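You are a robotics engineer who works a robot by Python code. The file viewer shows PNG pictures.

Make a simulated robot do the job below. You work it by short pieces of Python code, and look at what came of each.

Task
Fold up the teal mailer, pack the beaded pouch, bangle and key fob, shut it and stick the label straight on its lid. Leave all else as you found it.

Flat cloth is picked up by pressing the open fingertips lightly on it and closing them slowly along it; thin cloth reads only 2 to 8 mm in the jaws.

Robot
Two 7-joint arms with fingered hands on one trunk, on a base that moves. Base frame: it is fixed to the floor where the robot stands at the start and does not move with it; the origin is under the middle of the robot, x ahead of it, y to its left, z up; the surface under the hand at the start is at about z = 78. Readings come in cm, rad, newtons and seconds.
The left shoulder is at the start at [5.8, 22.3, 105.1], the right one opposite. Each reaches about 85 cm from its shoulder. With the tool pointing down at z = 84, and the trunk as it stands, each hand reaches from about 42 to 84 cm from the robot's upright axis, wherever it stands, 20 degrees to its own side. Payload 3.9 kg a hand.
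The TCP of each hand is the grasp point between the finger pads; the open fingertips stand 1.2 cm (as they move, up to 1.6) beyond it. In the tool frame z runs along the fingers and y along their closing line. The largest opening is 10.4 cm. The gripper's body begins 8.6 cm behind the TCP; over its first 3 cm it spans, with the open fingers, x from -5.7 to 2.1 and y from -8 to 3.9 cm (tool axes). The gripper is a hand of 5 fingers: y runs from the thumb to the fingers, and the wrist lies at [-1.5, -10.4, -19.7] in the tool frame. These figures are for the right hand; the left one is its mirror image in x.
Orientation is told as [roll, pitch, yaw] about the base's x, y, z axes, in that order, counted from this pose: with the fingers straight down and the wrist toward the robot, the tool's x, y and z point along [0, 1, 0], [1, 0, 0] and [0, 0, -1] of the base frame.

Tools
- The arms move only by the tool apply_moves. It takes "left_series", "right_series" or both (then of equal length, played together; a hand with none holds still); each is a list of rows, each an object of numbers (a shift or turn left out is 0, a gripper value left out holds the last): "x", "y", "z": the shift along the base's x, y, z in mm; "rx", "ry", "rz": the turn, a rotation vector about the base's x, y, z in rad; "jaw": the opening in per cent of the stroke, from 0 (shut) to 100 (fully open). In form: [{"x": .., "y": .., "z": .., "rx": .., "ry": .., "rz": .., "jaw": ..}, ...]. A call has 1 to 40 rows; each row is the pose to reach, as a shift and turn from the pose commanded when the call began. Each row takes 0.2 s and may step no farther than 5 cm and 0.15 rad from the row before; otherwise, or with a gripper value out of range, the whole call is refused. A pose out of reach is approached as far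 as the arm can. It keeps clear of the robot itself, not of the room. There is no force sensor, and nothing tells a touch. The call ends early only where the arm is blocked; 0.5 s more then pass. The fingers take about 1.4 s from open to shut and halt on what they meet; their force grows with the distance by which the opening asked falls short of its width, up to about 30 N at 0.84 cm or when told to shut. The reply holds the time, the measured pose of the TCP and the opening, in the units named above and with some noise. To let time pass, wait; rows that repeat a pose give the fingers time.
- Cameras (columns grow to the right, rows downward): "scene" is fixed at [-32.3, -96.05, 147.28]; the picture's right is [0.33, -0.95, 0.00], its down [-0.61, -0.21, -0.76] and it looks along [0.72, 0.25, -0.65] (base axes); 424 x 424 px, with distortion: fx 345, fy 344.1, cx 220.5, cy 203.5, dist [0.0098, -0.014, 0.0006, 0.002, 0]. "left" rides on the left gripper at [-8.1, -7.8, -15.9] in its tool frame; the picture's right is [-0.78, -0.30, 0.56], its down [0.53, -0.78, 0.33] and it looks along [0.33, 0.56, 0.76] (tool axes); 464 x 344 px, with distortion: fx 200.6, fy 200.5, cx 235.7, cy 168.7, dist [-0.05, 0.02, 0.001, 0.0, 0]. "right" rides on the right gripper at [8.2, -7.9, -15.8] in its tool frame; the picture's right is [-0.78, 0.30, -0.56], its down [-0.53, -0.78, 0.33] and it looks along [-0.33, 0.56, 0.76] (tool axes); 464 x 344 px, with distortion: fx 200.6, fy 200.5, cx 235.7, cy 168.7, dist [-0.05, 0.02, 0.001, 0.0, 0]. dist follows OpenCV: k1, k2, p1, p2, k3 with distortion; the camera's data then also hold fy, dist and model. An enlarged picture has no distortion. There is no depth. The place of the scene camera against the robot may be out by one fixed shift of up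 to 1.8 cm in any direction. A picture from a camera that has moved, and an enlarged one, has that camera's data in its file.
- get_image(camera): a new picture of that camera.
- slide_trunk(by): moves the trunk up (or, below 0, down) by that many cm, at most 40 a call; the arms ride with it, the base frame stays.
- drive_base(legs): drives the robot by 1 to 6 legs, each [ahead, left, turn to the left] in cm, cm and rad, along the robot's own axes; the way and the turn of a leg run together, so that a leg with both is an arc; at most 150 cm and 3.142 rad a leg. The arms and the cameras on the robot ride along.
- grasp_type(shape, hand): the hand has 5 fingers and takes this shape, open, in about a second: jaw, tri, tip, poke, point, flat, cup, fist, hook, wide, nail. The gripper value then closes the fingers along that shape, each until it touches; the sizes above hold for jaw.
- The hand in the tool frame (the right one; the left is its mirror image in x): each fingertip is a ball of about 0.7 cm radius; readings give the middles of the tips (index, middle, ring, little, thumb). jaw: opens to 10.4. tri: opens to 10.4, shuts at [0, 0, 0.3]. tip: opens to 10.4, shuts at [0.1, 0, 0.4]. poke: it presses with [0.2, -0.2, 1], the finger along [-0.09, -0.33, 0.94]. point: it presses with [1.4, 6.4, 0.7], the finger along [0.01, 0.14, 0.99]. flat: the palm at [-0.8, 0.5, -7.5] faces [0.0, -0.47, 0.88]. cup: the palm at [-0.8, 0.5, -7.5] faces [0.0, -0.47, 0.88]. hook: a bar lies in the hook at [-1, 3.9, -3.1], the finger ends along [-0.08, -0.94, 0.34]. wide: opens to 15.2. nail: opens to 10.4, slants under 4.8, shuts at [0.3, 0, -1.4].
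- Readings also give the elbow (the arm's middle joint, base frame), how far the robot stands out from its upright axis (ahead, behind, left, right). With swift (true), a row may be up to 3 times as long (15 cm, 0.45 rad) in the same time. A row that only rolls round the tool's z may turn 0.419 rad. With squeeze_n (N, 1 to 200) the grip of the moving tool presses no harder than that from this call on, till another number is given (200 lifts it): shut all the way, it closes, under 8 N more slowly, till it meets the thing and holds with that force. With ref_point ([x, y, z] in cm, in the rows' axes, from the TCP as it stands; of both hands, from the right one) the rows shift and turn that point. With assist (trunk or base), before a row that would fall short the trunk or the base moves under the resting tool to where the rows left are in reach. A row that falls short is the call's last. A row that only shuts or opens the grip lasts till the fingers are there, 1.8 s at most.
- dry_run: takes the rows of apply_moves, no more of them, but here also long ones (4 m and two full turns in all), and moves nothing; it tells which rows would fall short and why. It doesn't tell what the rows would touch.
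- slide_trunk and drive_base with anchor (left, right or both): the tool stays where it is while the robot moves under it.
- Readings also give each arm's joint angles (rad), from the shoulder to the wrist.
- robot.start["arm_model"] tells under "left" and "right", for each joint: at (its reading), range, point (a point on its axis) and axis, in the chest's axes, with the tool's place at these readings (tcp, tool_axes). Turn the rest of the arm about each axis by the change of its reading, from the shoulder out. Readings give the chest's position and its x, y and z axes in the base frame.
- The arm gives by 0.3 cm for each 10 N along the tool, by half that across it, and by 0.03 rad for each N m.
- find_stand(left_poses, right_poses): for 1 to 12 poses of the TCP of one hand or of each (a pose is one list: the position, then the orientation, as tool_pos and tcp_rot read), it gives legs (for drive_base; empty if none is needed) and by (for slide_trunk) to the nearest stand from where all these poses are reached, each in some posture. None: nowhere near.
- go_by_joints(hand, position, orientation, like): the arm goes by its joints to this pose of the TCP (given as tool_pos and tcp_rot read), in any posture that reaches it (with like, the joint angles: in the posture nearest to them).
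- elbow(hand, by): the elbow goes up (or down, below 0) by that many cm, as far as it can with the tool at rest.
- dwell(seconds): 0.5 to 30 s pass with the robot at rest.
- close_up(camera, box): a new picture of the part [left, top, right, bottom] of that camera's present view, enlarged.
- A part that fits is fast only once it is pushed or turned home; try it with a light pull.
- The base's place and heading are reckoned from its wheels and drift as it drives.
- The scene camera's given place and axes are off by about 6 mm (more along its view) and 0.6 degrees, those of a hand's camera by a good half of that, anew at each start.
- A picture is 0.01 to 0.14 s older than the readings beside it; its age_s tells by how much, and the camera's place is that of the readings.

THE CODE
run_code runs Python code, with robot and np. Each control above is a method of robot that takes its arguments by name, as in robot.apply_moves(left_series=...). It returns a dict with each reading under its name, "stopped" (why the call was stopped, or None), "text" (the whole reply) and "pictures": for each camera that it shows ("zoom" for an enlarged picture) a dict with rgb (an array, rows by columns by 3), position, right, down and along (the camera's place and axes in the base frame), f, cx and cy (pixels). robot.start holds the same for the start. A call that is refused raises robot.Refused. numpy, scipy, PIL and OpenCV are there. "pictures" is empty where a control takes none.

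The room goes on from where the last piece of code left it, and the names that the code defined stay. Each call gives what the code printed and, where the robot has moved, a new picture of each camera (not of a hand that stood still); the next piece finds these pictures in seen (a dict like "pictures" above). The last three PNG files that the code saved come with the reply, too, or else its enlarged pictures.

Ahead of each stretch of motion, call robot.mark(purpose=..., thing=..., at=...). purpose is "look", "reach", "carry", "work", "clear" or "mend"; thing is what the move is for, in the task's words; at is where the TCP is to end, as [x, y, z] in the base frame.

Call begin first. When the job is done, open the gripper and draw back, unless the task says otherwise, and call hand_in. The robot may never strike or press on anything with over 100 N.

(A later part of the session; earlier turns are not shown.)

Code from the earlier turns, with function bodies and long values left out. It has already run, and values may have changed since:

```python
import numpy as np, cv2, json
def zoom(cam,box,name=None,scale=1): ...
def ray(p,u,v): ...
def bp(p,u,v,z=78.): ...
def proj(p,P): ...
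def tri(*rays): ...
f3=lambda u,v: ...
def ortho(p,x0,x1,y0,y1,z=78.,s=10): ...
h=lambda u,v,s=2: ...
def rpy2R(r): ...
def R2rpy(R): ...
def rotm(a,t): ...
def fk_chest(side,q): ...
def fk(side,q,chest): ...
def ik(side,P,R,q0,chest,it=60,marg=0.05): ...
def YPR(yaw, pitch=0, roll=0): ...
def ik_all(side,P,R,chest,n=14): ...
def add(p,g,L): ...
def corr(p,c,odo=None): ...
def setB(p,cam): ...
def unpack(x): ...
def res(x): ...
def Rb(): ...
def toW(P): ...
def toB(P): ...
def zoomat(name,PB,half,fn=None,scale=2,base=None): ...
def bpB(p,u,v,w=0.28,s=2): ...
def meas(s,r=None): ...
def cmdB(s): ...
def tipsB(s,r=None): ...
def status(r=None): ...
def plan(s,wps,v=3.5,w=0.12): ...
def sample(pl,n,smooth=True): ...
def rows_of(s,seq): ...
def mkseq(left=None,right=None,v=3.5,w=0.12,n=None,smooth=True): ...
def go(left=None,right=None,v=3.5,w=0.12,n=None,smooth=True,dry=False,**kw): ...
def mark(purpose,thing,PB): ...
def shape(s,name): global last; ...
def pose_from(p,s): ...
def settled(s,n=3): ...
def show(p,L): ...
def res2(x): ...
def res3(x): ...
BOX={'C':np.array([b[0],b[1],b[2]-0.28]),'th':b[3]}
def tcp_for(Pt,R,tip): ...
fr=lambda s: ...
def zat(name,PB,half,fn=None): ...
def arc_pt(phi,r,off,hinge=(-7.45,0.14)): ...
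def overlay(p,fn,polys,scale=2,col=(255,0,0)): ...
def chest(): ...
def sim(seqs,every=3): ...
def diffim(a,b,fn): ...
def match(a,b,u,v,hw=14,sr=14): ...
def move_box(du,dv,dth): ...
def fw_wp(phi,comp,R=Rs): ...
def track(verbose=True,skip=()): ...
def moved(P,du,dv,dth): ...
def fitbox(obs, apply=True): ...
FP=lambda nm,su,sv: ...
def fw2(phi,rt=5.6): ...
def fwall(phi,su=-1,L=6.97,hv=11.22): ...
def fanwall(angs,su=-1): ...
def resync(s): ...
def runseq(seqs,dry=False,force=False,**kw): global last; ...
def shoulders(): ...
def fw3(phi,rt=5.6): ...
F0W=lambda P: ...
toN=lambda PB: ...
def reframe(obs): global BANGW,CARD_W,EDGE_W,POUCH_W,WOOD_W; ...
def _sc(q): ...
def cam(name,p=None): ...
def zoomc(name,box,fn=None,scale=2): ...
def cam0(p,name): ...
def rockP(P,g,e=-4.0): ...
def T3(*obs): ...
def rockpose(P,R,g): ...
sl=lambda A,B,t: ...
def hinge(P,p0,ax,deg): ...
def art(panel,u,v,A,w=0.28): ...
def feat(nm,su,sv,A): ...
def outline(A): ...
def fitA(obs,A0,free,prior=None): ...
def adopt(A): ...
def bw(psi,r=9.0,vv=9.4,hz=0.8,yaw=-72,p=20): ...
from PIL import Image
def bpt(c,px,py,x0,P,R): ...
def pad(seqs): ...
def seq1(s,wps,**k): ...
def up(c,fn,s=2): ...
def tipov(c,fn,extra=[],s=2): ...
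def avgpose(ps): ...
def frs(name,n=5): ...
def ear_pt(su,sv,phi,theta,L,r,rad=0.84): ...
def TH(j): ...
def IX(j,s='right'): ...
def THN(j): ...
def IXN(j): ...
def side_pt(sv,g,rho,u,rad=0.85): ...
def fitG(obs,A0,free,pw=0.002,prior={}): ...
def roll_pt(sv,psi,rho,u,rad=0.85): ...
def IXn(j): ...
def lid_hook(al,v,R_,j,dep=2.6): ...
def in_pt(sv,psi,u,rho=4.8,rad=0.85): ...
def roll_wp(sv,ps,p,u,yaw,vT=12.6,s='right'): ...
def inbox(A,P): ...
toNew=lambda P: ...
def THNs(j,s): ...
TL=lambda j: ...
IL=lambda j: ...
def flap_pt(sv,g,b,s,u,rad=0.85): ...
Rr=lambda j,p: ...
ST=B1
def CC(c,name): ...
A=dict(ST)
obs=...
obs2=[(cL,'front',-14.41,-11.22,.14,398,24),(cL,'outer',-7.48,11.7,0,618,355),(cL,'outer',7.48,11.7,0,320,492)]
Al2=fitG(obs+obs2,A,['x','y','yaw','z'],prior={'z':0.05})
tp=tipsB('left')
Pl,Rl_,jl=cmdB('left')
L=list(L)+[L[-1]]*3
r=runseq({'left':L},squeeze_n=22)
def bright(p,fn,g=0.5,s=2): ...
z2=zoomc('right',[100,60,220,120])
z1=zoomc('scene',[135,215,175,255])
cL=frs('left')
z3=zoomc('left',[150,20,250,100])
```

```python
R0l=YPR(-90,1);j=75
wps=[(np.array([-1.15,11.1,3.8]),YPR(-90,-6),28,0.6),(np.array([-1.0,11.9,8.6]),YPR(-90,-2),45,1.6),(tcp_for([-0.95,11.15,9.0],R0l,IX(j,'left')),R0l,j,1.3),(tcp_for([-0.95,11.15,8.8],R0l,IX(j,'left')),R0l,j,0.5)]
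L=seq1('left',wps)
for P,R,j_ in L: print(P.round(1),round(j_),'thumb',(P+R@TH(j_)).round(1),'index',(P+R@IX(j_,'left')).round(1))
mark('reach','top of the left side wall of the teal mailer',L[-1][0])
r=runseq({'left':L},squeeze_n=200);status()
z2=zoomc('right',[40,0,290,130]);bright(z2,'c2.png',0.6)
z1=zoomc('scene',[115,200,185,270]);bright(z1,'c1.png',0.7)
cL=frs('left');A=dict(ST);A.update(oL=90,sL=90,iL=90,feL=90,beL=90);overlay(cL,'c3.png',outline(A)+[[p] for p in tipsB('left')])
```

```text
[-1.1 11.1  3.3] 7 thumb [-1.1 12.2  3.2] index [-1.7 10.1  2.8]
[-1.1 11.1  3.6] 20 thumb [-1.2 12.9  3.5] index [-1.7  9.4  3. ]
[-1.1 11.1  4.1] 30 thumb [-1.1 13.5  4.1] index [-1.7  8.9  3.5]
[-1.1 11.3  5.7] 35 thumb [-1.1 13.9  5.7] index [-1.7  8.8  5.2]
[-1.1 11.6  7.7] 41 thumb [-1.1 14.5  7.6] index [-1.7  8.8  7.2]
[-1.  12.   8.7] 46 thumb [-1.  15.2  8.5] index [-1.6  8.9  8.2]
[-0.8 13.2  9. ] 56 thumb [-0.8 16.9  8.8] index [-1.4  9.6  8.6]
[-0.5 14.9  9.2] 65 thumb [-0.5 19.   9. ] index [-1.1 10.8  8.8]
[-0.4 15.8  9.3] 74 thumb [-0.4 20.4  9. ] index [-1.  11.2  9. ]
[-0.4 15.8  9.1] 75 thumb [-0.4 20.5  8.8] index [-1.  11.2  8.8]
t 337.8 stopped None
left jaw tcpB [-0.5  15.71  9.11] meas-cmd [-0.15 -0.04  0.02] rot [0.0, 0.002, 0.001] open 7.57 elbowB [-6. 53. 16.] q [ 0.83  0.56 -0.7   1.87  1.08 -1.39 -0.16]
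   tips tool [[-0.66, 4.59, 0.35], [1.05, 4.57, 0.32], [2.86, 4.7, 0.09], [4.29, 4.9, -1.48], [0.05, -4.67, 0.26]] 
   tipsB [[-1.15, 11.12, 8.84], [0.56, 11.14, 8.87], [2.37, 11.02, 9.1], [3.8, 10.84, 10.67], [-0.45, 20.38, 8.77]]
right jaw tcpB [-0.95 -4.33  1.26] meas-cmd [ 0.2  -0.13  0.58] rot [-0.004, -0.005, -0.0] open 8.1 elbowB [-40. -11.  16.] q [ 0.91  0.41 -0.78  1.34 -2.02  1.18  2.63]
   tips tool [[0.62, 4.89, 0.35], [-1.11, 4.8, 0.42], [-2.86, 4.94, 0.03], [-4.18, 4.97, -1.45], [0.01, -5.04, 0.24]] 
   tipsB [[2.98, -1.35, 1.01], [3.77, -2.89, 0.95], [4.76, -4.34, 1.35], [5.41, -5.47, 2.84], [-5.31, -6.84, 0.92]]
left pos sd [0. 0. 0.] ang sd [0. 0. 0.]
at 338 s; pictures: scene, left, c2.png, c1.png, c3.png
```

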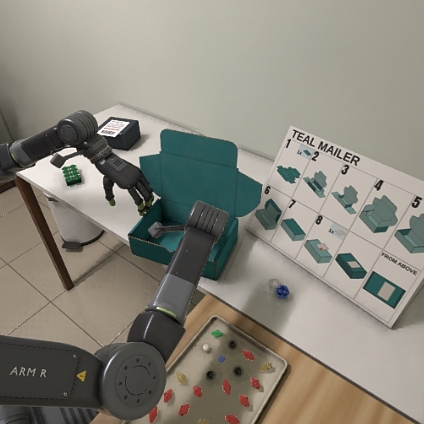

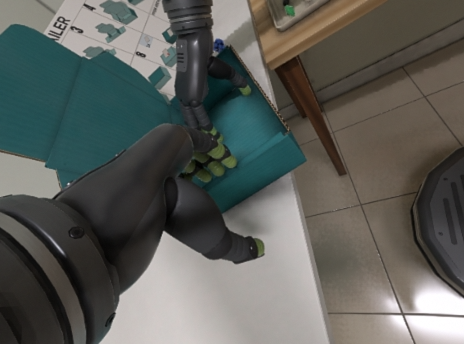

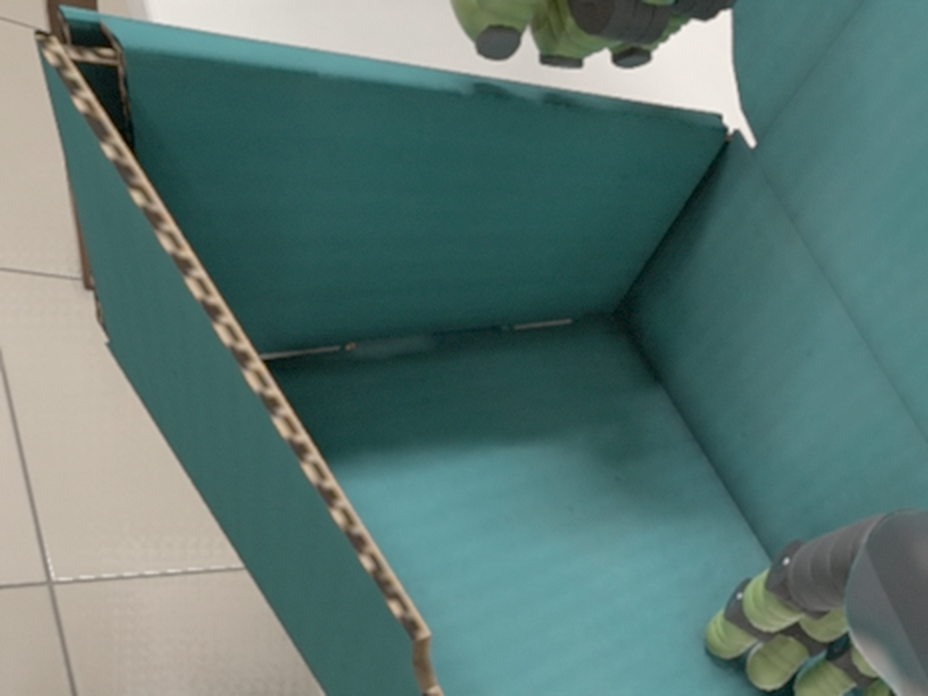

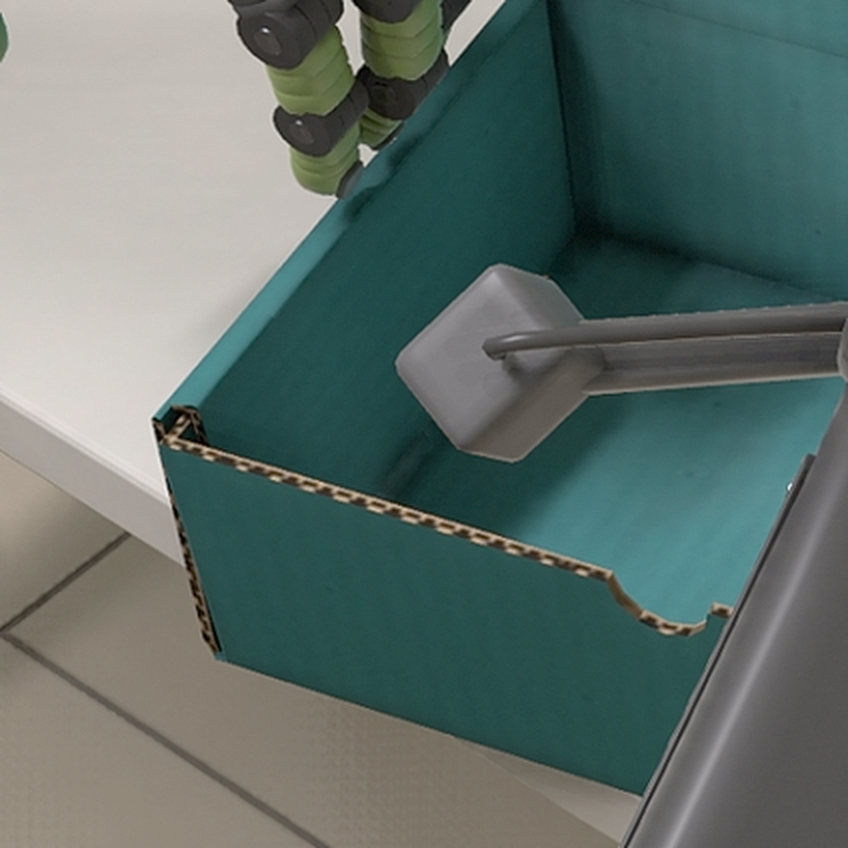

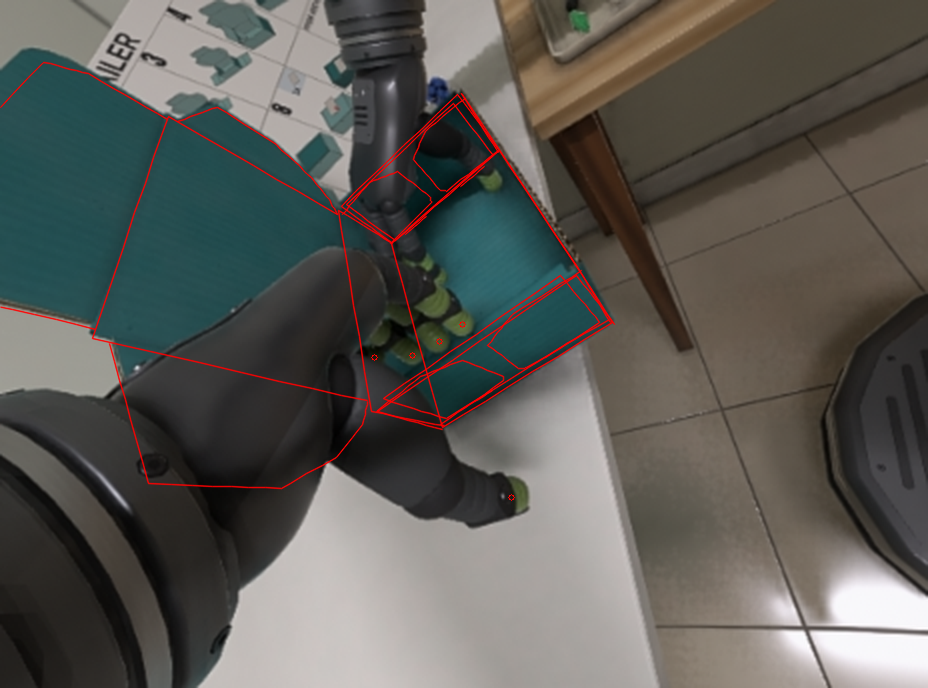

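```python
np.set_printoptions(suppress=True,precision=2,linewidth=160)
for n in('EDGE_W','POUCH_W','CARD_W','BANGW','WOOD_W','LAB_W','DISP'):
    v=globals()[n]
    try: print(n,'W',np.array(v).round(1).tolist(),'\n   B',toB(np.array(v)).round(1).tolist())
    except Exception as e: print(n,v)
print(BOX,np.degrees(BOX['th']),shoulders())
print('robot',toB([-20.58,-33.65,78.09]))
cs=cam('scene');up(cs,'c1.png',2)
zp=zoomc('scene',[30,140,110,220],'c2.png');zk=zoomc('scene',[255,265,305,315],'c3.png')
```

```text
EDGE_W W [[13.7, -75.5, 78.1], [31.1, -18.0, 78.1]] 
   B [[-10.4, -8.8, 0.0], [5.3, 49.2, 0.0]]
POUCH_W W [[38.7, -23.6, 78.1], [37.9, -23.4, 78.1], [35.7, -21.2, 78.1], [44.3, -17.9, 78.1], [41.4, -14.1, 78.1]] 
   B [[13.0, 43.8, 0.0], [12.2, 44.0, 0.0], [10.0, 46.1, 0.0], [18.5, 49.7, 0.0], [15.5, 53.3, 0.0]]
CARD_W W [[35.7, -79.9, 78.4], [48.7, -86.0, 104.8], [17.2, -116.6, 78.4]] 
   B [[11.8, -12.6, 0.3], [25.0, -18.3, 26.7], [-5.6, -49.8, 0.3]]
BANGW W [60.5, -94.7, 78.1] 
   B [37.0, -26.6, -0.0]
WOOD_W W [11.9, -77.6, 79.6] 
   B [-12.1, -11.0, 1.5]
LAB_W W [[68.4, -17.3, 85.8], [68.8, -24.8, 85.8], [57.7, -25.4, 85.4], [57.1, -18.0, 85.7]] 
   B [[42.6, 51.0, 7.7], [43.2, 43.5, 7.7], [32.1, 42.5, 7.4], [31.3, 50.0, 7.6]]
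DISP {'topNR': array([ 61.08, -27.18,  85.42]), 'topFR': array([ 71.48, -26.65,  85.46]), 'botNR': array([ 61.05, -27.13,  78.11]), 'topFL': array([ 70.8 , -15.09,  85.48])}
{'C': array([ 24.29, -66.96,  78.09]), 'th': np.float64(-0.03069318966696253)} -1.7585902277115018 {'left': array([-31.51,  50.06,  35.48]), 'right': array([-54.13,  11.6 ,  35.59])}
robot [-45.87  31.92   0.  ]
at 338 s; pictures: c1.png, c2.png, c3.png
```

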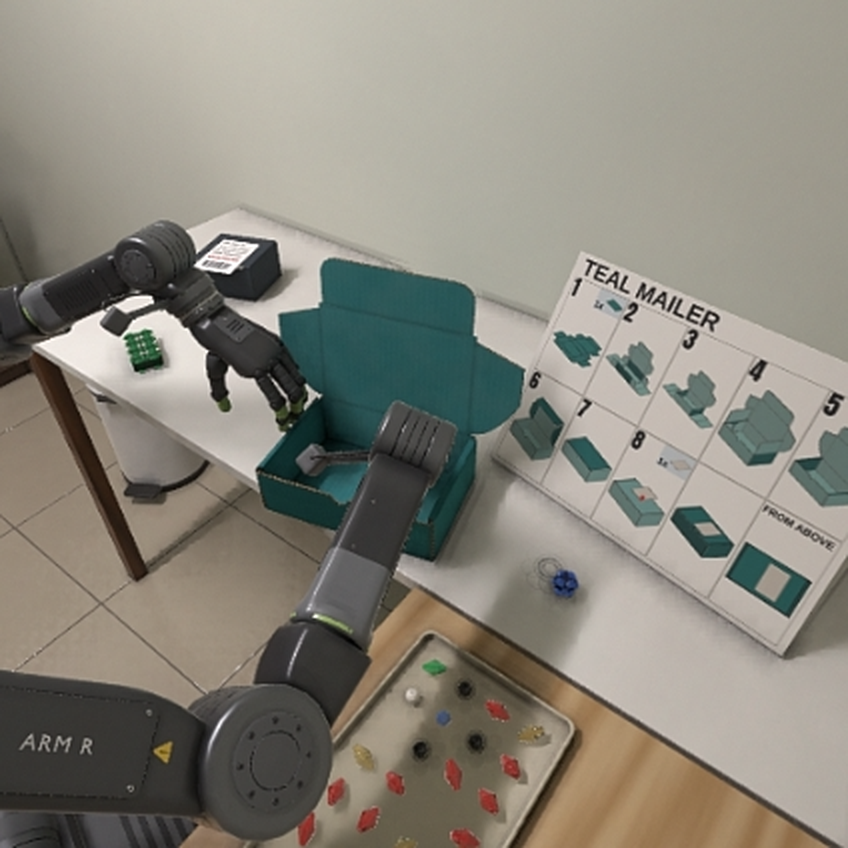

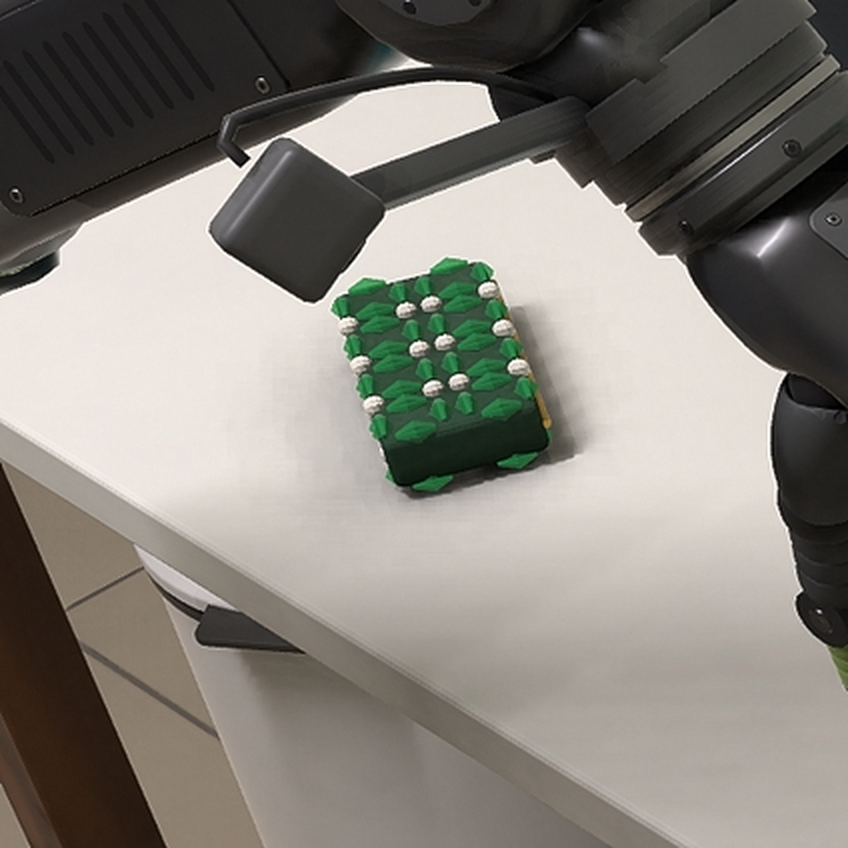

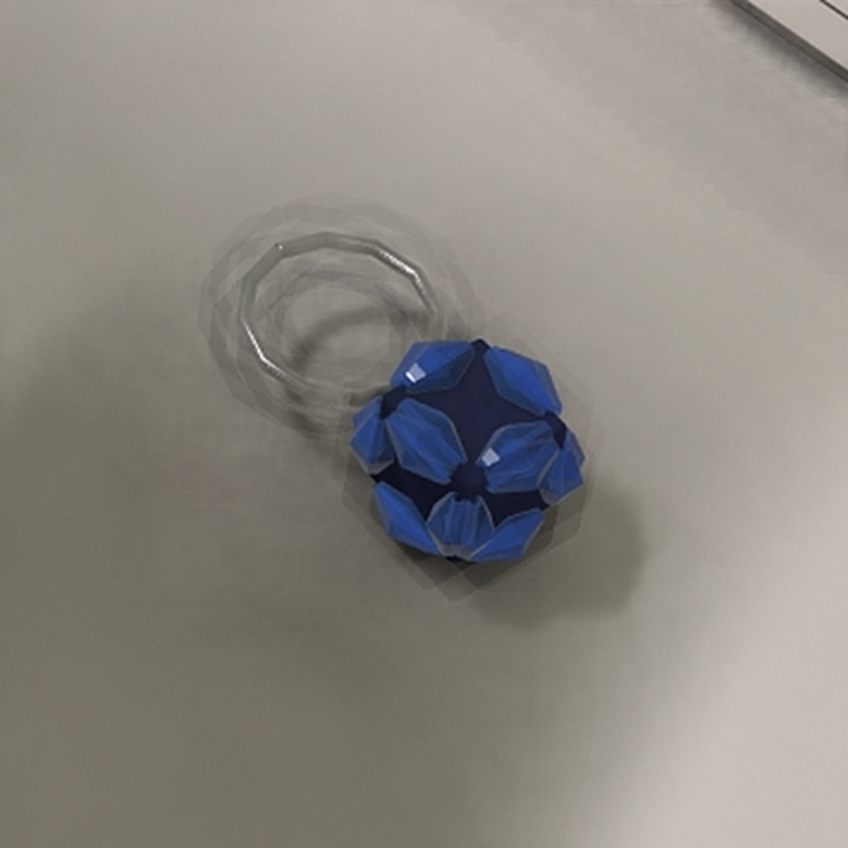

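```python
ST.update(oL=90,sL=90,iL=90,feL=90,beL=90)
zf=zoomc('scene',[215,150,285,220],'c1.png')
zs=zoomc('scene',[110,110,290,290]);overlay(zs,'c2.png',outline(ST))
def dust_pt(sv,d,s,x,back=None,rad=0.85,lid=0):
    A=dict(ST);A.update(lid=lid);A['dL' if sv>0 else 'dR']=d
    if back is not None: A['back']=back
    return art('dust',14.5+s,sv*(10.4+x),A,w=0.14-rad)
for d,b in((0,84.7),(0,90),(45,88),(90,85),(120,84)): print(d,b,dust_pt(1,d,4.7,4.2,b).round(2))
def flapwps(sv,s_,j=15):
    sg=sv;W=[]
    for d,b,yaw,pit,rol,sp in((-4,84.7,-100,38,-12,0.9),(12,89.5,-100,38,-12,0.6),(40,89,-97,38,-6,0.8),(68,87,-90,38,0,0.9),(95,85,-76,38,0,0.9),(119,84.5,-52,38,0,0.8)):
        R_=YPR(sg*yaw,pit,sg*rol);W.append((tcp_for(dust_pt(sv,d,4.9,4.3,b),R_,IX(j,s_)),R_,j,sp))
    return W
Pl,Rl_,jl=cmdB('left')
press=[(tcp_for([-0.95,11.05,8.3],R0l,IX(75,'left')),R0l,75,0.5),(tcp_for([-0.95,11.05,7.3],R0l,IX(75,'left')),R0l,75,0.4)]
Lp=seq1('left',press);Lp=list(Lp)+[Lp[-1]]
print(len(Lp))
Ra=YPR(-95,22,-5);Rb_=YPR(-100,36,-12)
around=[(tcp_for([-0.7,12.5,9.8],YPR(-90,5),IX(68,'left')),YPR(-90,5),68,1.2),(tcp_for([2,19.5,11.5],Ra,IX(35,'left')),Ra,35,2.2),(tcp_for([10.6,19.0,12],Rb_,IX(15,'left')),Rb_,15,2.0)]
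allw=press+around+flapwps(1,'left')
L=seq1('left',allw);o=sim({'left':L},3)
for P,R,j_ in L: print(P.round(1),round(j_),'thumb',(P+R@TH(j_)).round(1),'index',(P+R@IX(j_,'left')).round(1),'little',(P+R@[4.3,1+0.047*j_,-1.2]).round(1))
```

```text
0 84.7 [ 9.37 14.6  11.81]
0 90 [ 8.29 14.6  11.94]
45 88 [ 5.48 13.99 12.02]
90 85 [ 4.26 11.27 12.26]
120 84 [ 4.6   9.05 12.3 ]
6
left 0 tcp [-0.4 15.7  8.8] elbow [-5. 53. 16.] wrist [ 1. 26. 28.] q [ 0.8  0.5 -0.7  1.9  1.1 -1.4 -0.2] err 0.0
left 3 tcp [-0.4 15.7  7.6] elbow [-6. 53. 15.] wrist [ 1. 26. 27.] q [ 0.8  0.5 -0.7  1.8  1.1 -1.4 -0.2] err 0.0
left 6 tcp [ 0.4 18.2 10.2] elbow [-7. 58. 15.] wrist [ 3. 32. 28.] q [ 0.7  0.7 -0.6  1.9  1.2 -1.3 -0.3] err 0.0
left 9 tcp [ 4.8 21.8 11. ] elbow [-9. 61. 15.] wrist [10. 39. 24.] q [ 0.6  0.7 -0.4  1.7  1.7 -1.1 -0.7] err 0.0
left 12 tcp [11.2 20.5 11.3] elbow [-7. 56. 15.] wrist [18. 39. 21.] q [ 0.7  0.6 -0.3  1.3  1.8 -1.3 -1. ] err 0.0
left 15 tcp [11.  17.6 11.3] elbow [-6. 54. 15.] wrist [18. 37. 20.] q [ 0.8  0.5 -0.3  1.3  1.8 -1.2 -1. ] err 0.0
left 18 tcp [10.2 15.9 11.3] elbow [-7. 53. 14.] wrist [17. 35. 20.] q [ 0.7  0.5 -0.4  1.3  1.8 -1.2 -1. ] err 0.0
left 21 tcp [ 8.3 16.1 11.4] elbow [-8. 54. 13.] wrist [15. 36. 20.] q [ 0.7  0.5 -0.4  1.4  1.8 -1.2 -0.9] err 0.0
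left 24 tcp [ 6.  15.5 11.5] elbow [-10.  57.  12.] wrist [10. 35. 20.] q [ 0.6  0.6 -0.3  1.6  1.7 -1.  -0.9] err 0.0
left 27 tcp [ 4.6 13.2 11.8] elbow [-12.  58.  11.] wrist [ 3. 34. 21.] q [ 0.5  0.6 -0.4  1.8  1.3 -0.7 -0.5] err 0.0
left 30 tcp [ 4.1 11.2 11.9] elbow [-17.  53.   6.] wrist [-4. 30. 21.] q [ 0.4  0.3 -0.4  2.   0.5 -0.8  0. ] err 0.0
left 32 tcp [ 4.  10.5 11.9] elbow [-21.  49.   4.] wrist [-7. 28. 21.] q [ 0.3  0.2 -0.4  2.1  0.1 -0.9  0.1] err 0.0
[-0.4 15.7  8.8] 75 thumb [-0.4 20.4  8.5] index [-1.  11.1  8.5] little [ 4.  11.2 10.1]
[-0.4 15.7  8.4] 75 thumb [-0.4 20.4  8. ] index [-1.  11.   8.1] little [ 4.  11.2  9.6]
[-0.4 15.7  7.9] 75 thumb [-0.4 20.4  7.5] index [-1.  11.   7.6] little [ 4.  11.2  9.1]
[-0.4 15.7  7.6] 75 thumb [-0.4 20.4  7.3] index [-1.  11.   7.3] little [ 4.  11.2  8.9]
[-0.3 15.9  8.4] 72 thumb [-0.3 20.5  7.9] index [-0.9 11.5  8.2] little [ 4.  11.6  9.8]
[-0.1 16.6  9.7] 69 thumb [-0.1 21.   9.1] index [-0.7 12.3  9.7] little [ 4.2 12.5 11.2]
[ 0.4 18.2 10.2] 58 thumb [ 0.4 21.9  9.3] index [-0.3 14.5 10.5] little [ 4.6 14.6 11.9]
[ 1.5 20.7 10.6] 46 thumb [ 1.6 23.7  9.5] index [ 0.8 17.7 11.2] little [ 5.8 17.8 12.4]
[ 2.9 21.9 10.9] 35 thumb [ 3.  24.2  9.7] index [ 2.1 19.5 11.5] little [ 7.1 19.5 12.6]
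[ 4.8 21.8 11. ] 30 thumb [ 4.9 23.8  9.8] index [ 4.1 19.6 11.7] little [ 9.2 19.6 12.6]
[ 7.4 21.5 11.2] 26 thumb [ 7.4 23.2  9.9] index [ 6.7 19.6 11.9] little [11.8 19.5 12.6]
[ 9.8 21.  11.3] 21 thumb [ 9.8 22.5 10.1] index [ 9.1 19.4 12. ] little [14.2 19.3 12.6]
[11.2 20.5 11.3] 17 thumb [11.2 21.7 10.2] index [10.5 19.1 12. ] little [15.6 19.  12.4]
[11.3 19.9 11.3] 15 thumb [11.2 21.  10.2] index [10.6 18.5 12. ] little [15.7 18.4 12.4]
[11.2 18.8 11.3] 15 thumb [11.1 20.  10.2] index [10.5 17.5 12. ] little [15.6 17.4 12.3]
[11.  17.6 11.3] 15 thumb [11.  18.8 10.2] index [10.3 16.3 12. ] little [15.4 16.2 12.3]
[10.8 16.6 11.3] 15 thumb [10.7 17.7 10.1] index [10.1 15.3 12. ] little [15.2 15.2 12.3]
[10.5 16.  11.3] 15 thumb [10.4 17.1 10.1] index [ 9.8 14.7 12. ] little [14.9 14.6 12.3]
[10.2 15.9 11.3] 15 thumb [10.1 17.  10.1] index [ 9.5 14.6 12. ] little [14.6 14.5 12.3]
[ 9.6 16.  11.3] 15 thumb [ 9.6 17.1 10.2] index [ 8.9 14.7 12. ] little [14.1 14.6 12.4]
[ 9.  16.  11.4] 15 thumb [ 8.9 17.2 10.2] index [ 8.3 14.8 12.1] little [13.4 14.6 12.4]
[ 8.3 16.1 11.4] 15 thumb [ 8.2 17.2 10.3] index [ 7.6 14.8 12.1] little [12.7 14.7 12.5]
[ 7.5 16.  11.4] 15 thumb [ 7.5 17.1 10.3] index [ 6.8 14.7 12.1] little [12.  14.7 12.7]
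[ 6.7 15.8 11.5] 15 thumb [ 6.7 16.9 10.3] index [ 6.  14.5 12.2] little [11.1 14.6 12.9]
[ 6.  15.5 11.5] 15 thumb [ 6.  16.6 10.4] index [ 5.3 14.1 12.2] little [10.4 14.4 13.1]
[ 5.4 14.8 11.6] 15 thumb [ 5.4 15.9 10.4] index [ 4.7 13.4 12.3] little [ 9.7 14.  13.4]
[ 4.9 14.  11.7] 15 thumb [ 4.9 15.1 10.5] index [ 4.3 12.6 12.3] little [ 9.2 13.5 13.7]
[ 4.6 13.2 11.8] 15 thumb [ 4.4 14.2 10.6] index [ 4.2 11.7 12.4] little [ 8.9 13.1 13.8]
[ 4.4 12.4 11.9] 15 thumb [ 4.1 13.4 10.7] index [ 4.1 10.9 12.5] little [ 8.7 12.8 13.9]
[ 4.2 11.7 11.9] 15 thumb [ 3.8 12.8 10.7] index [ 4.2 10.2 12.5] little [ 8.4 12.7 13.9]
[ 4.1 11.2 11.9] 15 thumb [ 3.6 12.1 10.7] index [ 4.2  9.7 12.5] little [ 8.2 12.7 13.9]
[ 4.  10.7 11.9] 15 thumb [ 3.4 11.6 10.7] index [ 4.3  9.2 12.5] little [ 7.9 12.7 13.9]
[ 4.  10.5 11.9] 15 thumb [ 3.3 11.4 10.7] index [ 4.4  9.1 12.5] little [ 7.8 12.7 13.9]
at 338 s; pictures: c1.png, c2.png
```

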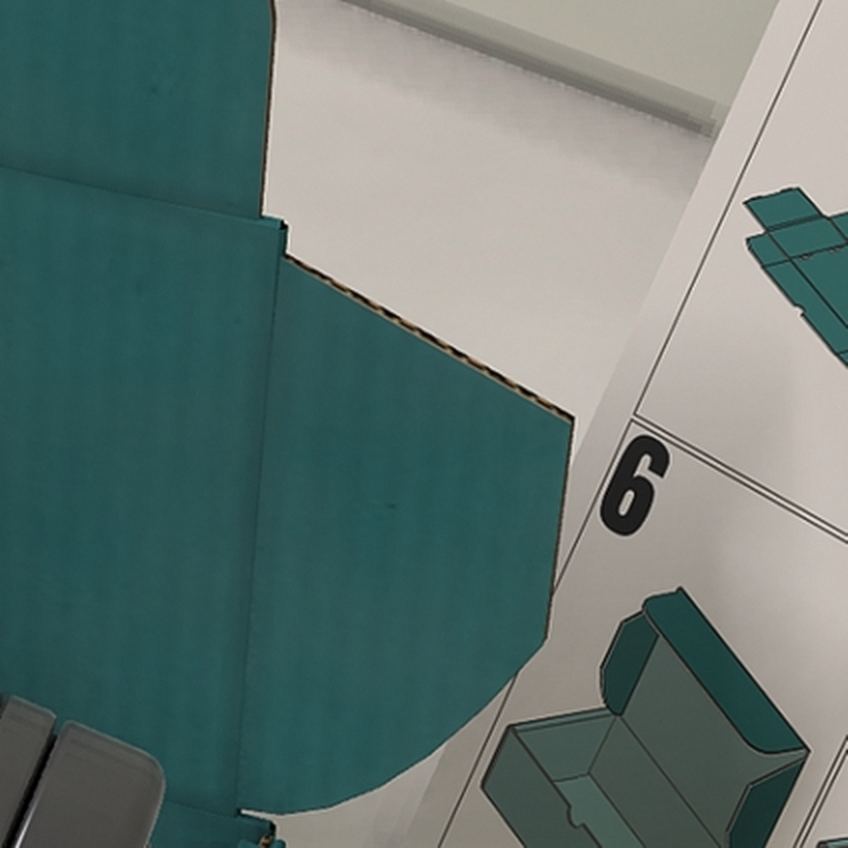

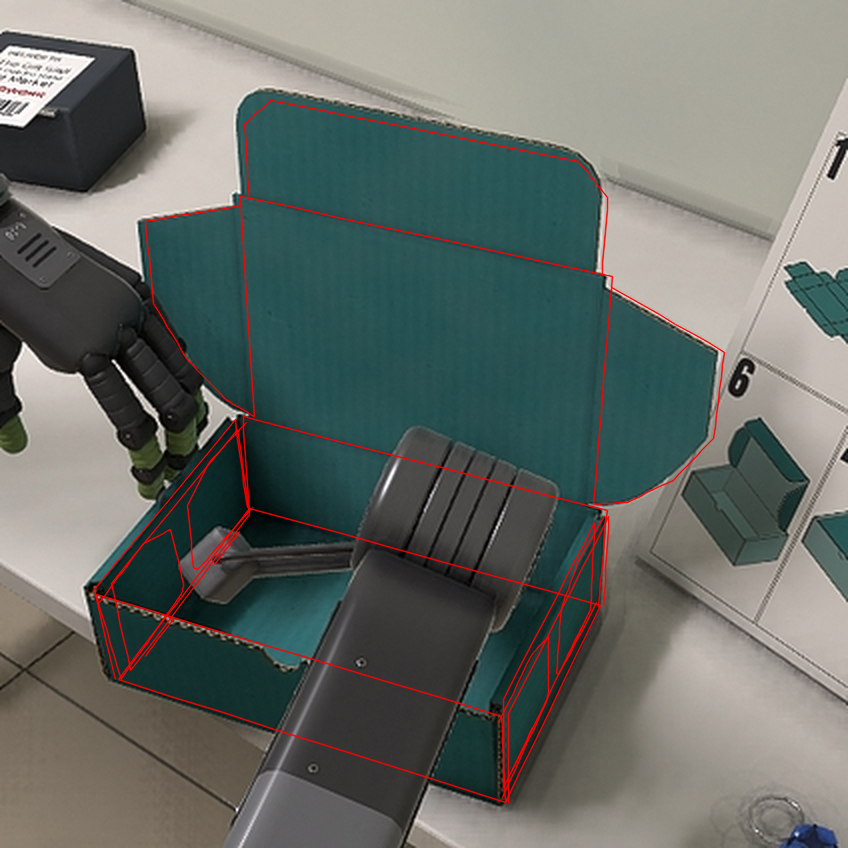

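```python
mark('work','top of the left side wall (press it down)',Lp[-1][0])
r=runseq({'left':Lp});print('press',(toB(meas('left')[0])-cmdB('left')[0]).round(2),tipsB('left')[:2].round(2).tolist())
around=[(tcp_for([-0.9,12.8,9.8],YPR(-90,5),IX(68,'left')),YPR(-90,5),68,1.4),(tcp_for([1.2,20.0,11.5],Ra,IX(35,'left')),Ra,35,2.4),(tcp_for([10.6,19.2,12],Rb_,IX(15,'left')),Rb_,15,2.2)]
FW=flapwps(1,'left')
L=seq1('left',around+FW[:3])
Pr,Rr_,jr=cmdB('right')
Rq=[(Pr+np.array([0,0,-0.25*min(1,(i+1)/3)]),Rr_,jr) for i in range(len(L))]
mark('work','left dust flap of the teal mailer (crease it)',L[-1][0])
r=runseq({'left':L,'right':Rq});status()
zs=zoomc('scene',[110,110,290,290],'zs.png');cR=frs('right');cL=frs('left');up(cR,'c1.png');up(cL,'c2.png')
```

```text
press [-0.15 -0.14  0.72] [[-1.13, 10.91, 8.15], [0.64, 10.9, 8.23]]
t 344.3 stopped None
left jaw tcpB [ 6.28 15.7  11.53] meas-cmd [0.05 0.13 0.04] rot [-0.002, -0.004, -0.001] open 1.61 elbowB [-10.  56.  12.] q [ 0.59  0.55 -0.32  1.57  1.71 -1.07 -0.9 ]
   tips tool [[-0.62, 1.17, 0.31], [1.08, 1.47, 0.39], [2.73, 1.56, 0.03], [4.33, 1.73, -1.23], [0.02, -1.6, 0.32]] 
   tipsB [[5.58, 14.67, 12.07], [7.23, 14.17, 12.02], [8.91, 14.12, 12.19], [10.68, 14.55, 13.12], [6.3, 16.77, 10.3]]
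right jaw tcpB [-0.94 -4.27  1.23] meas-cmd [ 0.21 -0.07  0.8 ] rot [-0.005, -0.006, 0.003] open 8.16 elbowB [-40. -11.  16.] q [ 0.91  0.41 -0.78  1.34 -2.02  1.18  2.63]
   tips tool [[0.62, 4.89, 0.35], [-0.98, 4.67, 0.3], [-2.86, 4.94, 0.03], [-4.18, 4.97, -1.45], [-0.18, -5.2, 0.24]] 
   tipsB [[2.98, -1.28, 0.98], [3.59, -2.77, 1.03], [4.76, -4.26, 1.32], [5.42, -5.39, 2.81], [-5.34, -7.04, 0.89]]
right pos sd [0. 0. 0.] ang sd [0. 0. 0.]
left pos sd [0. 0. 0.] ang sd [0. 0. 0.]
at 344 s; pictures: scene, left, zs.png, c1.png, c2.png
```

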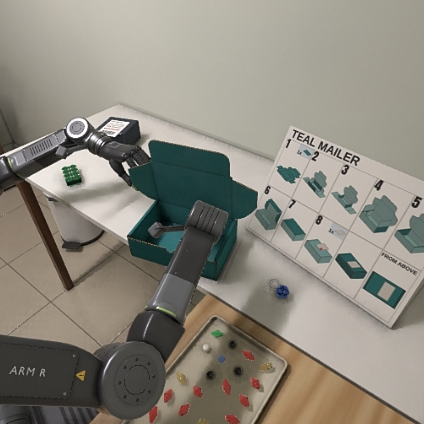

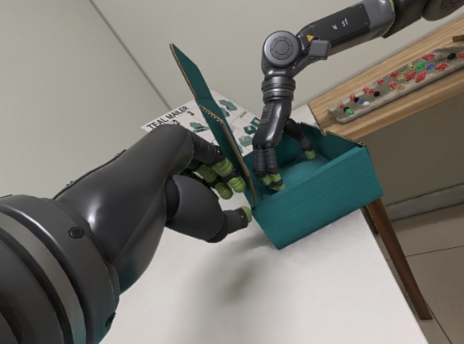

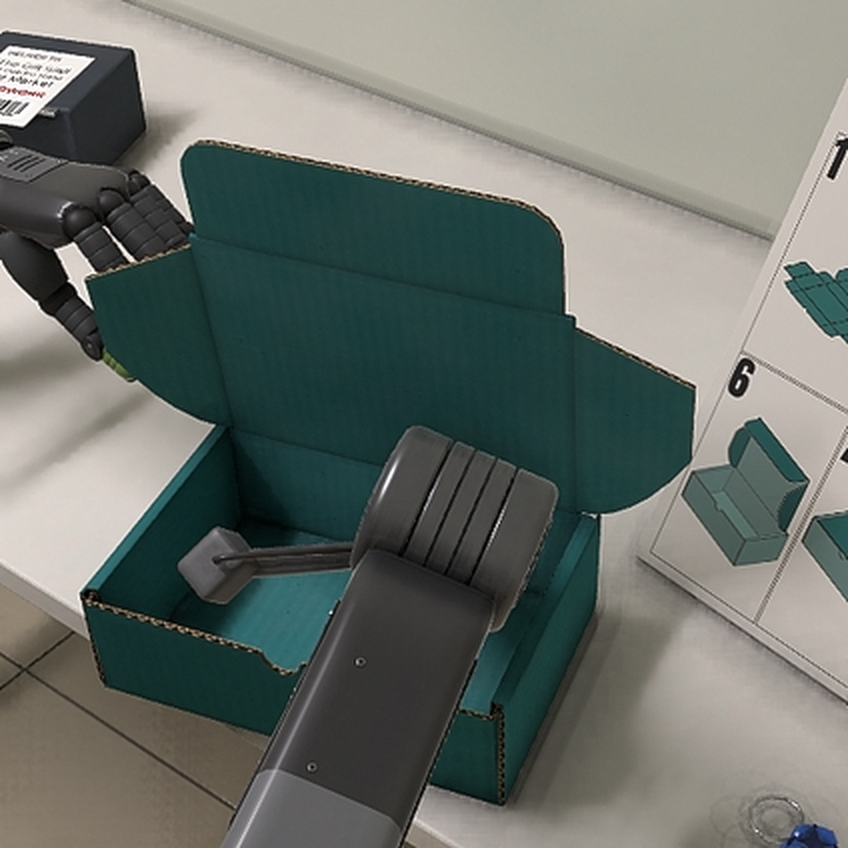

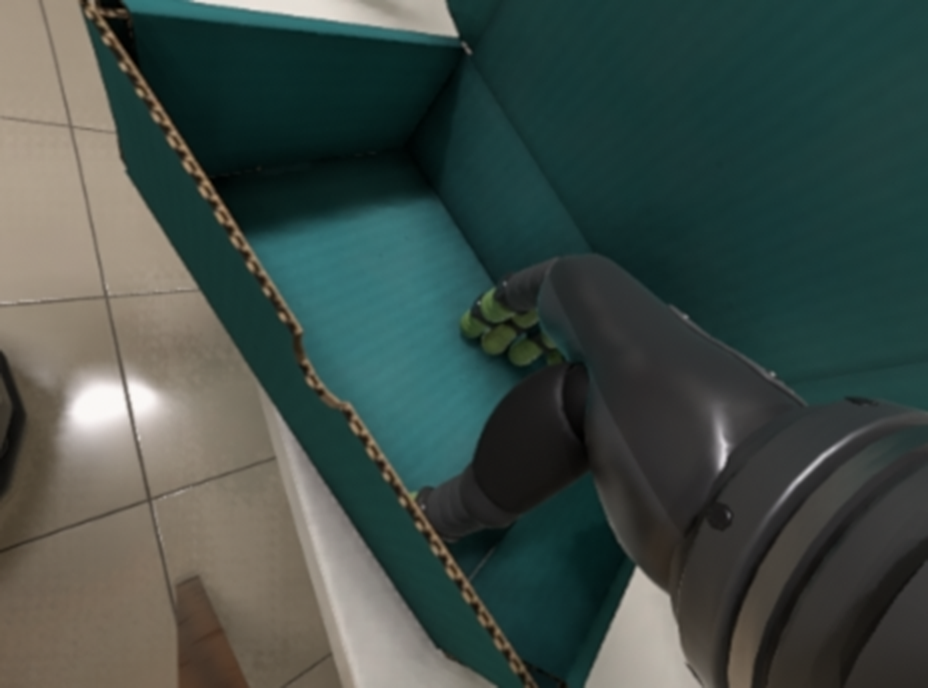

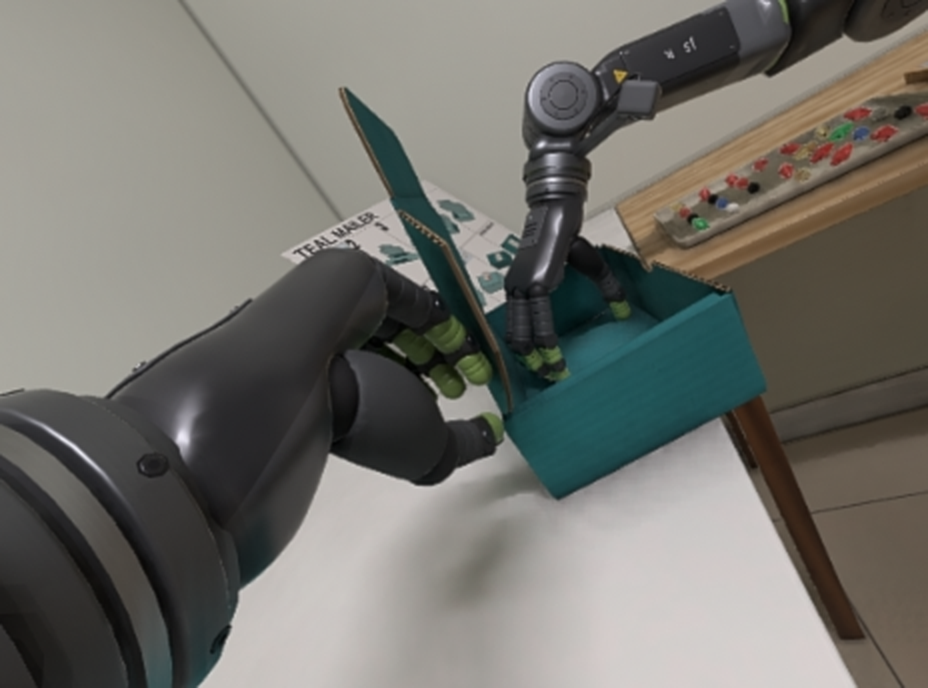

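```python
obsS=[(zs,'lid',28.78,10.43,.14,190,235),(zs,'lid',28.78,-10.43,.14,576,318),(zs,'dust',25.95,16.53,.14,86,277),(zs,'dust',25.95,-16.53,.14,695,388),(zs,'dust',20.72,-16.55,.14,692,460),(zs,'front',-14.41,11.22,.14,86,598),(zs,'front',-14.41,-11.22,.14,497,716),(zs,'base',-7.55,-11.7,0,505,803),(zs,'base',-7.55,11.7,0,107,685),(zs,'back',14.5,10.45,.28,229,425)]
A0=dict(ST);A0.update(lid=8,dL=15,back=89,y=.4)
As=fitG(obsS,A0,['x','y','yaw','lid','dL','back','front'])
obsL=[(cL,'dust',25.95,16.53,.14,443,243),(cL,'lid',28.78,10.43,.14,394,203),(cL,'outer',7.48,11.7,0,557,499),(cL,'outer',-7.48,11.7,0,767,390),(cL,'outer',-7.48,18.6,0,733,292),(cL,'outer',7.48,18.6,0,503,420)]
Al=fitG(obsL,As,['x','y','lid','dL'])
```

```text
{'x': -0.01, 'y': 0.44, 'yaw': 1.08, 'lid': 4.27, 'dL': 17.02, 'back': 93.36, 'front': 85.54} res [0.04 0.06 0.01 0.07 0.03 0.03 0.08 0.14 0.15 0.34]
{'x': -0.46, 'y': -0.33, 'lid': 2.46, 'dL': 17.92} res [0.   0.21 0.1  0.19 0.12 0.2 ]
at 344 s; pictures: none, as the robot has not moved
```

```python
W=[]
for d,b,ld,yaw,pit,rol,sp in((45,93,3,-95,38,-5,0.7),(70,90.5,2,-88,38,0,0.8),(95,86.5,1,-76,38,0,0.8),(119,85,0,-52,38,0,0.7)):
    R_=YPR(yaw,pit,rol);p=dust_pt(1,d,4.9,4.2,b,lid=ld)+[-0.15,-0.1,0];print(p.round(1));W.append((tcp_for(p,R_,IX(15,'left')),R_,15,sp))
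L=seq1('left',W)
mark('work','left dust flap of the teal mailer (crease it)',L[-1][0])
r=runseq({'left':L});status()
zs=zoomc('scene',[110,110,290,290],'zs.png');cR=frs('right');cL=frs('left');up(cR,'c1.png');up(cL,'c2.png')
```

```text
[ 4.  13.9 11.9]
[ 3.3 12.6 12. ]
[ 3.7 10.8 12.3]
[ 4.2  9.  12.5]
t 347.0 stopped None
left jaw tcpB [ 3.68 10.65 12.03] meas-cmd [-0.17  0.16  0.2 ] rot [-0.006, 0.002, -0.001] open 1.59 elbowB [-21.  49.   5.] q [ 0.3   0.17 -0.36  2.07  0.14 -0.91  0.14]
   tips tool [[-0.53, 1.67, 0.43], [1.08, 1.47, 0.39], [2.73, 1.56, 0.03], [4.12, 1.66, -1.23], [0.02, -1.6, 0.32]] 
   tipsB [[4.24, 9.08, 12.73], [5.39, 10.21, 12.63], [6.6, 11.35, 12.96], [7.27, 12.76, 14.0], [3.04, 11.49, 10.79]]
right jaw tcpB [-0.89 -4.33  1.34] meas-cmd [ 0.26 -0.13  0.91] rot [-0.007, -0.006, -0.001] open 8.15 elbowB [-39. -11.  16.] q [ 0.91  0.41 -0.78  1.34 -2.03  1.18  2.63]
   tips tool [[0.62, 4.89, 0.35], [-1.18, 4.86, 0.34], [-2.86, 4.94, 0.03], [-4.18, 4.97, -1.45], [-0.12, -5.09, 0.18]] 
   tipsB [[3.04, -1.35, 1.08], [3.92, -2.93, 1.11], [4.82, -4.34, 1.43], [5.47, -5.47, 2.93], [-5.24, -6.97, 1.07]]
right pos sd [0. 0. 0.] ang sd [0. 0. 0.]
left pos sd [0. 0. 0.] ang sd [0. 0. 0.]
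at 347 s; pictures: scene, left, zs.png, c1.png, c2.png
```

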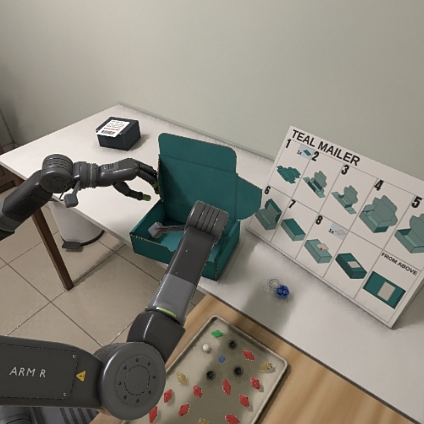

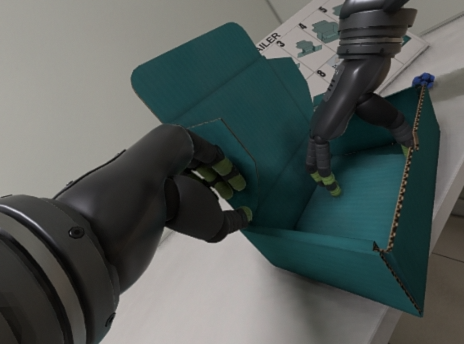

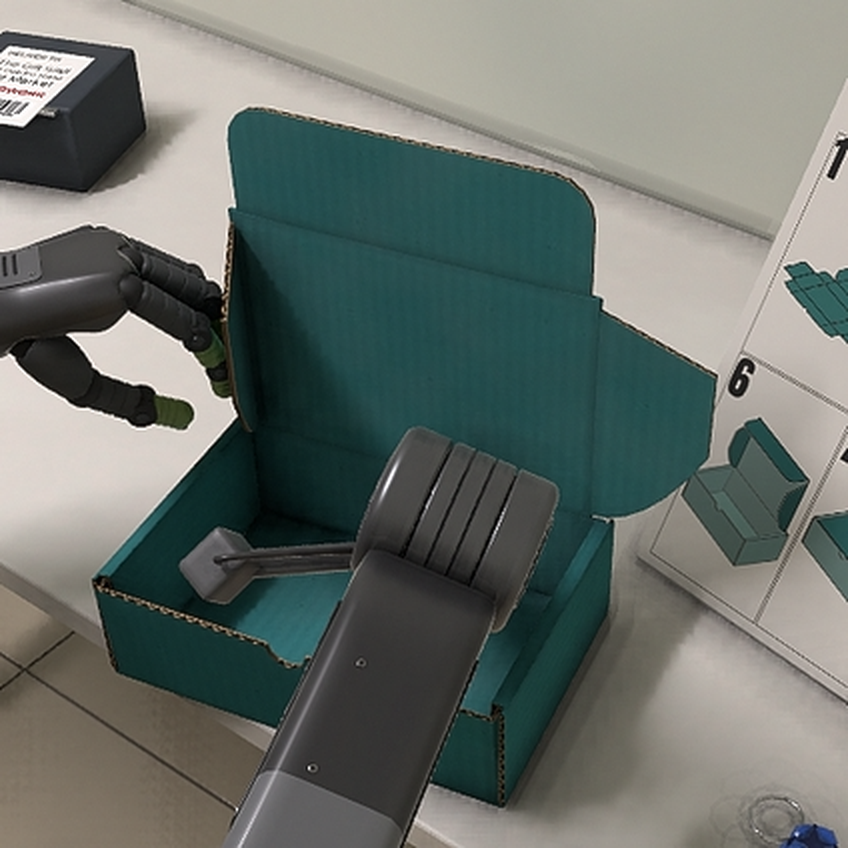

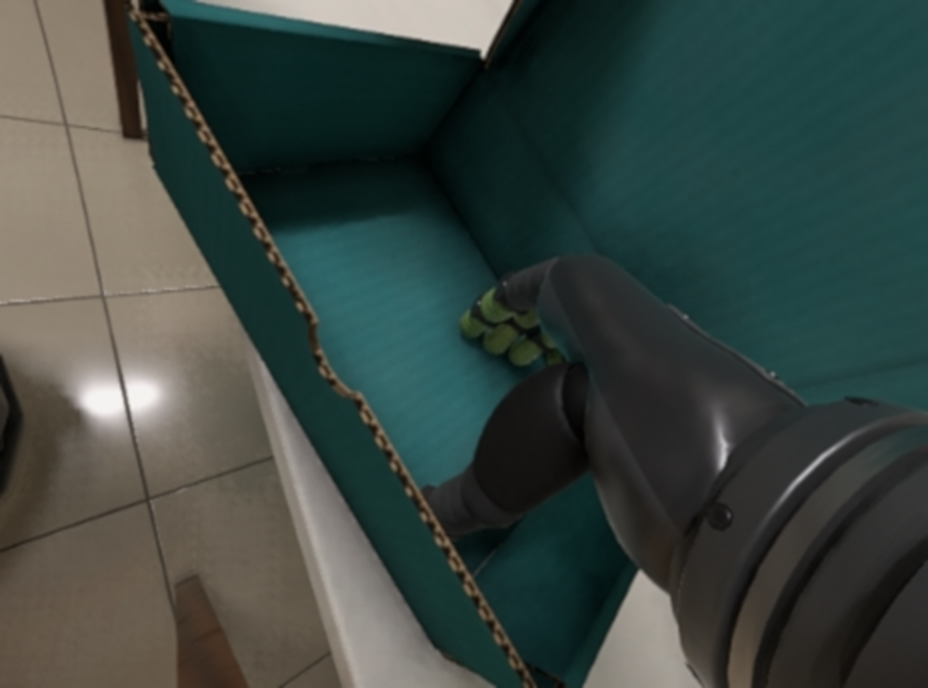

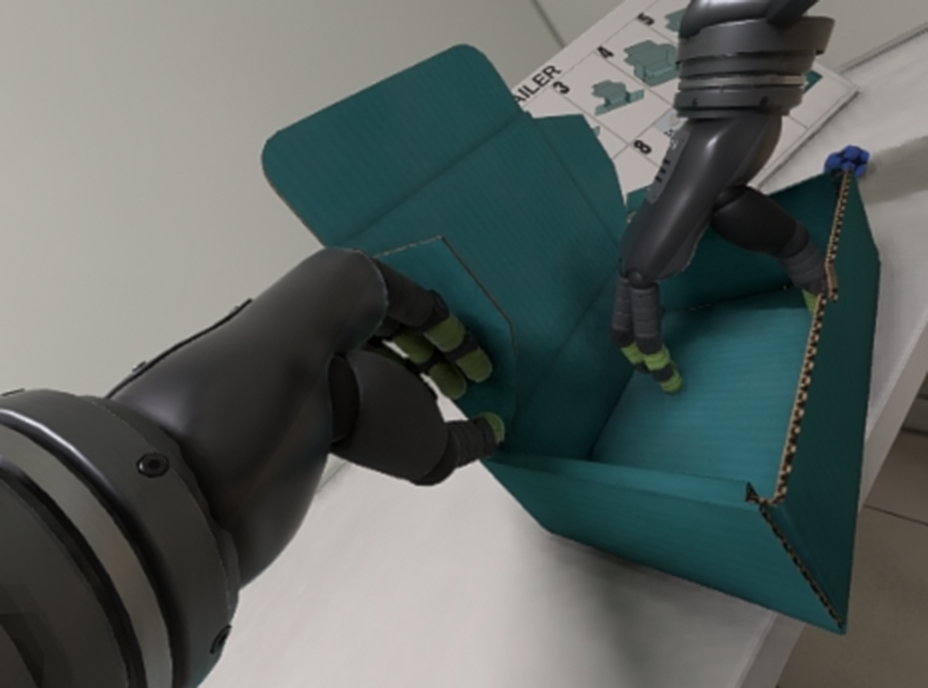

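```python
obsS=[(zs,'lid',28.78,10.43,.14,230,209),(zs,'lid',28.78,-10.43,.14,603,298),(zs,'dust',25.95,-16.53,.14,717,376),(zs,'dust',20.72,-16.55,.14,711,454),(zs,'front',-14.41,11.22,.14,97,583),(zs,'front',-14.41,-11.22,.14,497,718),(zs,'base',-7.55,-11.7,0,503,805),(zs,'base',-7.55,11.7,0,114,671)]
A0=dict(ST);A0.update(lid=2,dL=110,back=87,y=.4)
As=fitG(obsS,A0,['x','y','yaw','lid','back','front','roll'])
obsL=[(cL,'dust',25.95,16.53,.14,443,237),(cL,'dust',20.72,16.55,.14,513,327),(cL,'lid',28.78,-10.43,.14,527,111),(cL,'outer',7.48,11.7,0,551,532),(cL,'outer',-7.48,11.7,0,843,634),(cL,'outer',-7.48,18.6,0,757,503),(cL,'dust',25.95,-16.53,.14,585,114),(cL,'front',-14.41,-11.22,.14,848,170)]
Al=fitG(obsL,As,['x','y','yaw','lid','dL'])
```

```text
{'x': 0.4, 'y': 0.1, 'yaw': -1.67, 'lid': 4.13, 'back': 88.21, 'front': 86.34, 'roll': 0.37} res [0.04 0.09 0.05 0.04 0.05 0.09 0.16 0.06]
{'x': 0.19, 'y': -0.81, 'yaw': -1.43, 'lid': 3.8, 'dL': 113.32} res [0.16 0.01 0.31 0.36 0.02 0.11 0.2  0.14]
at 347 s; pictures: none, as the robot has not moved
```

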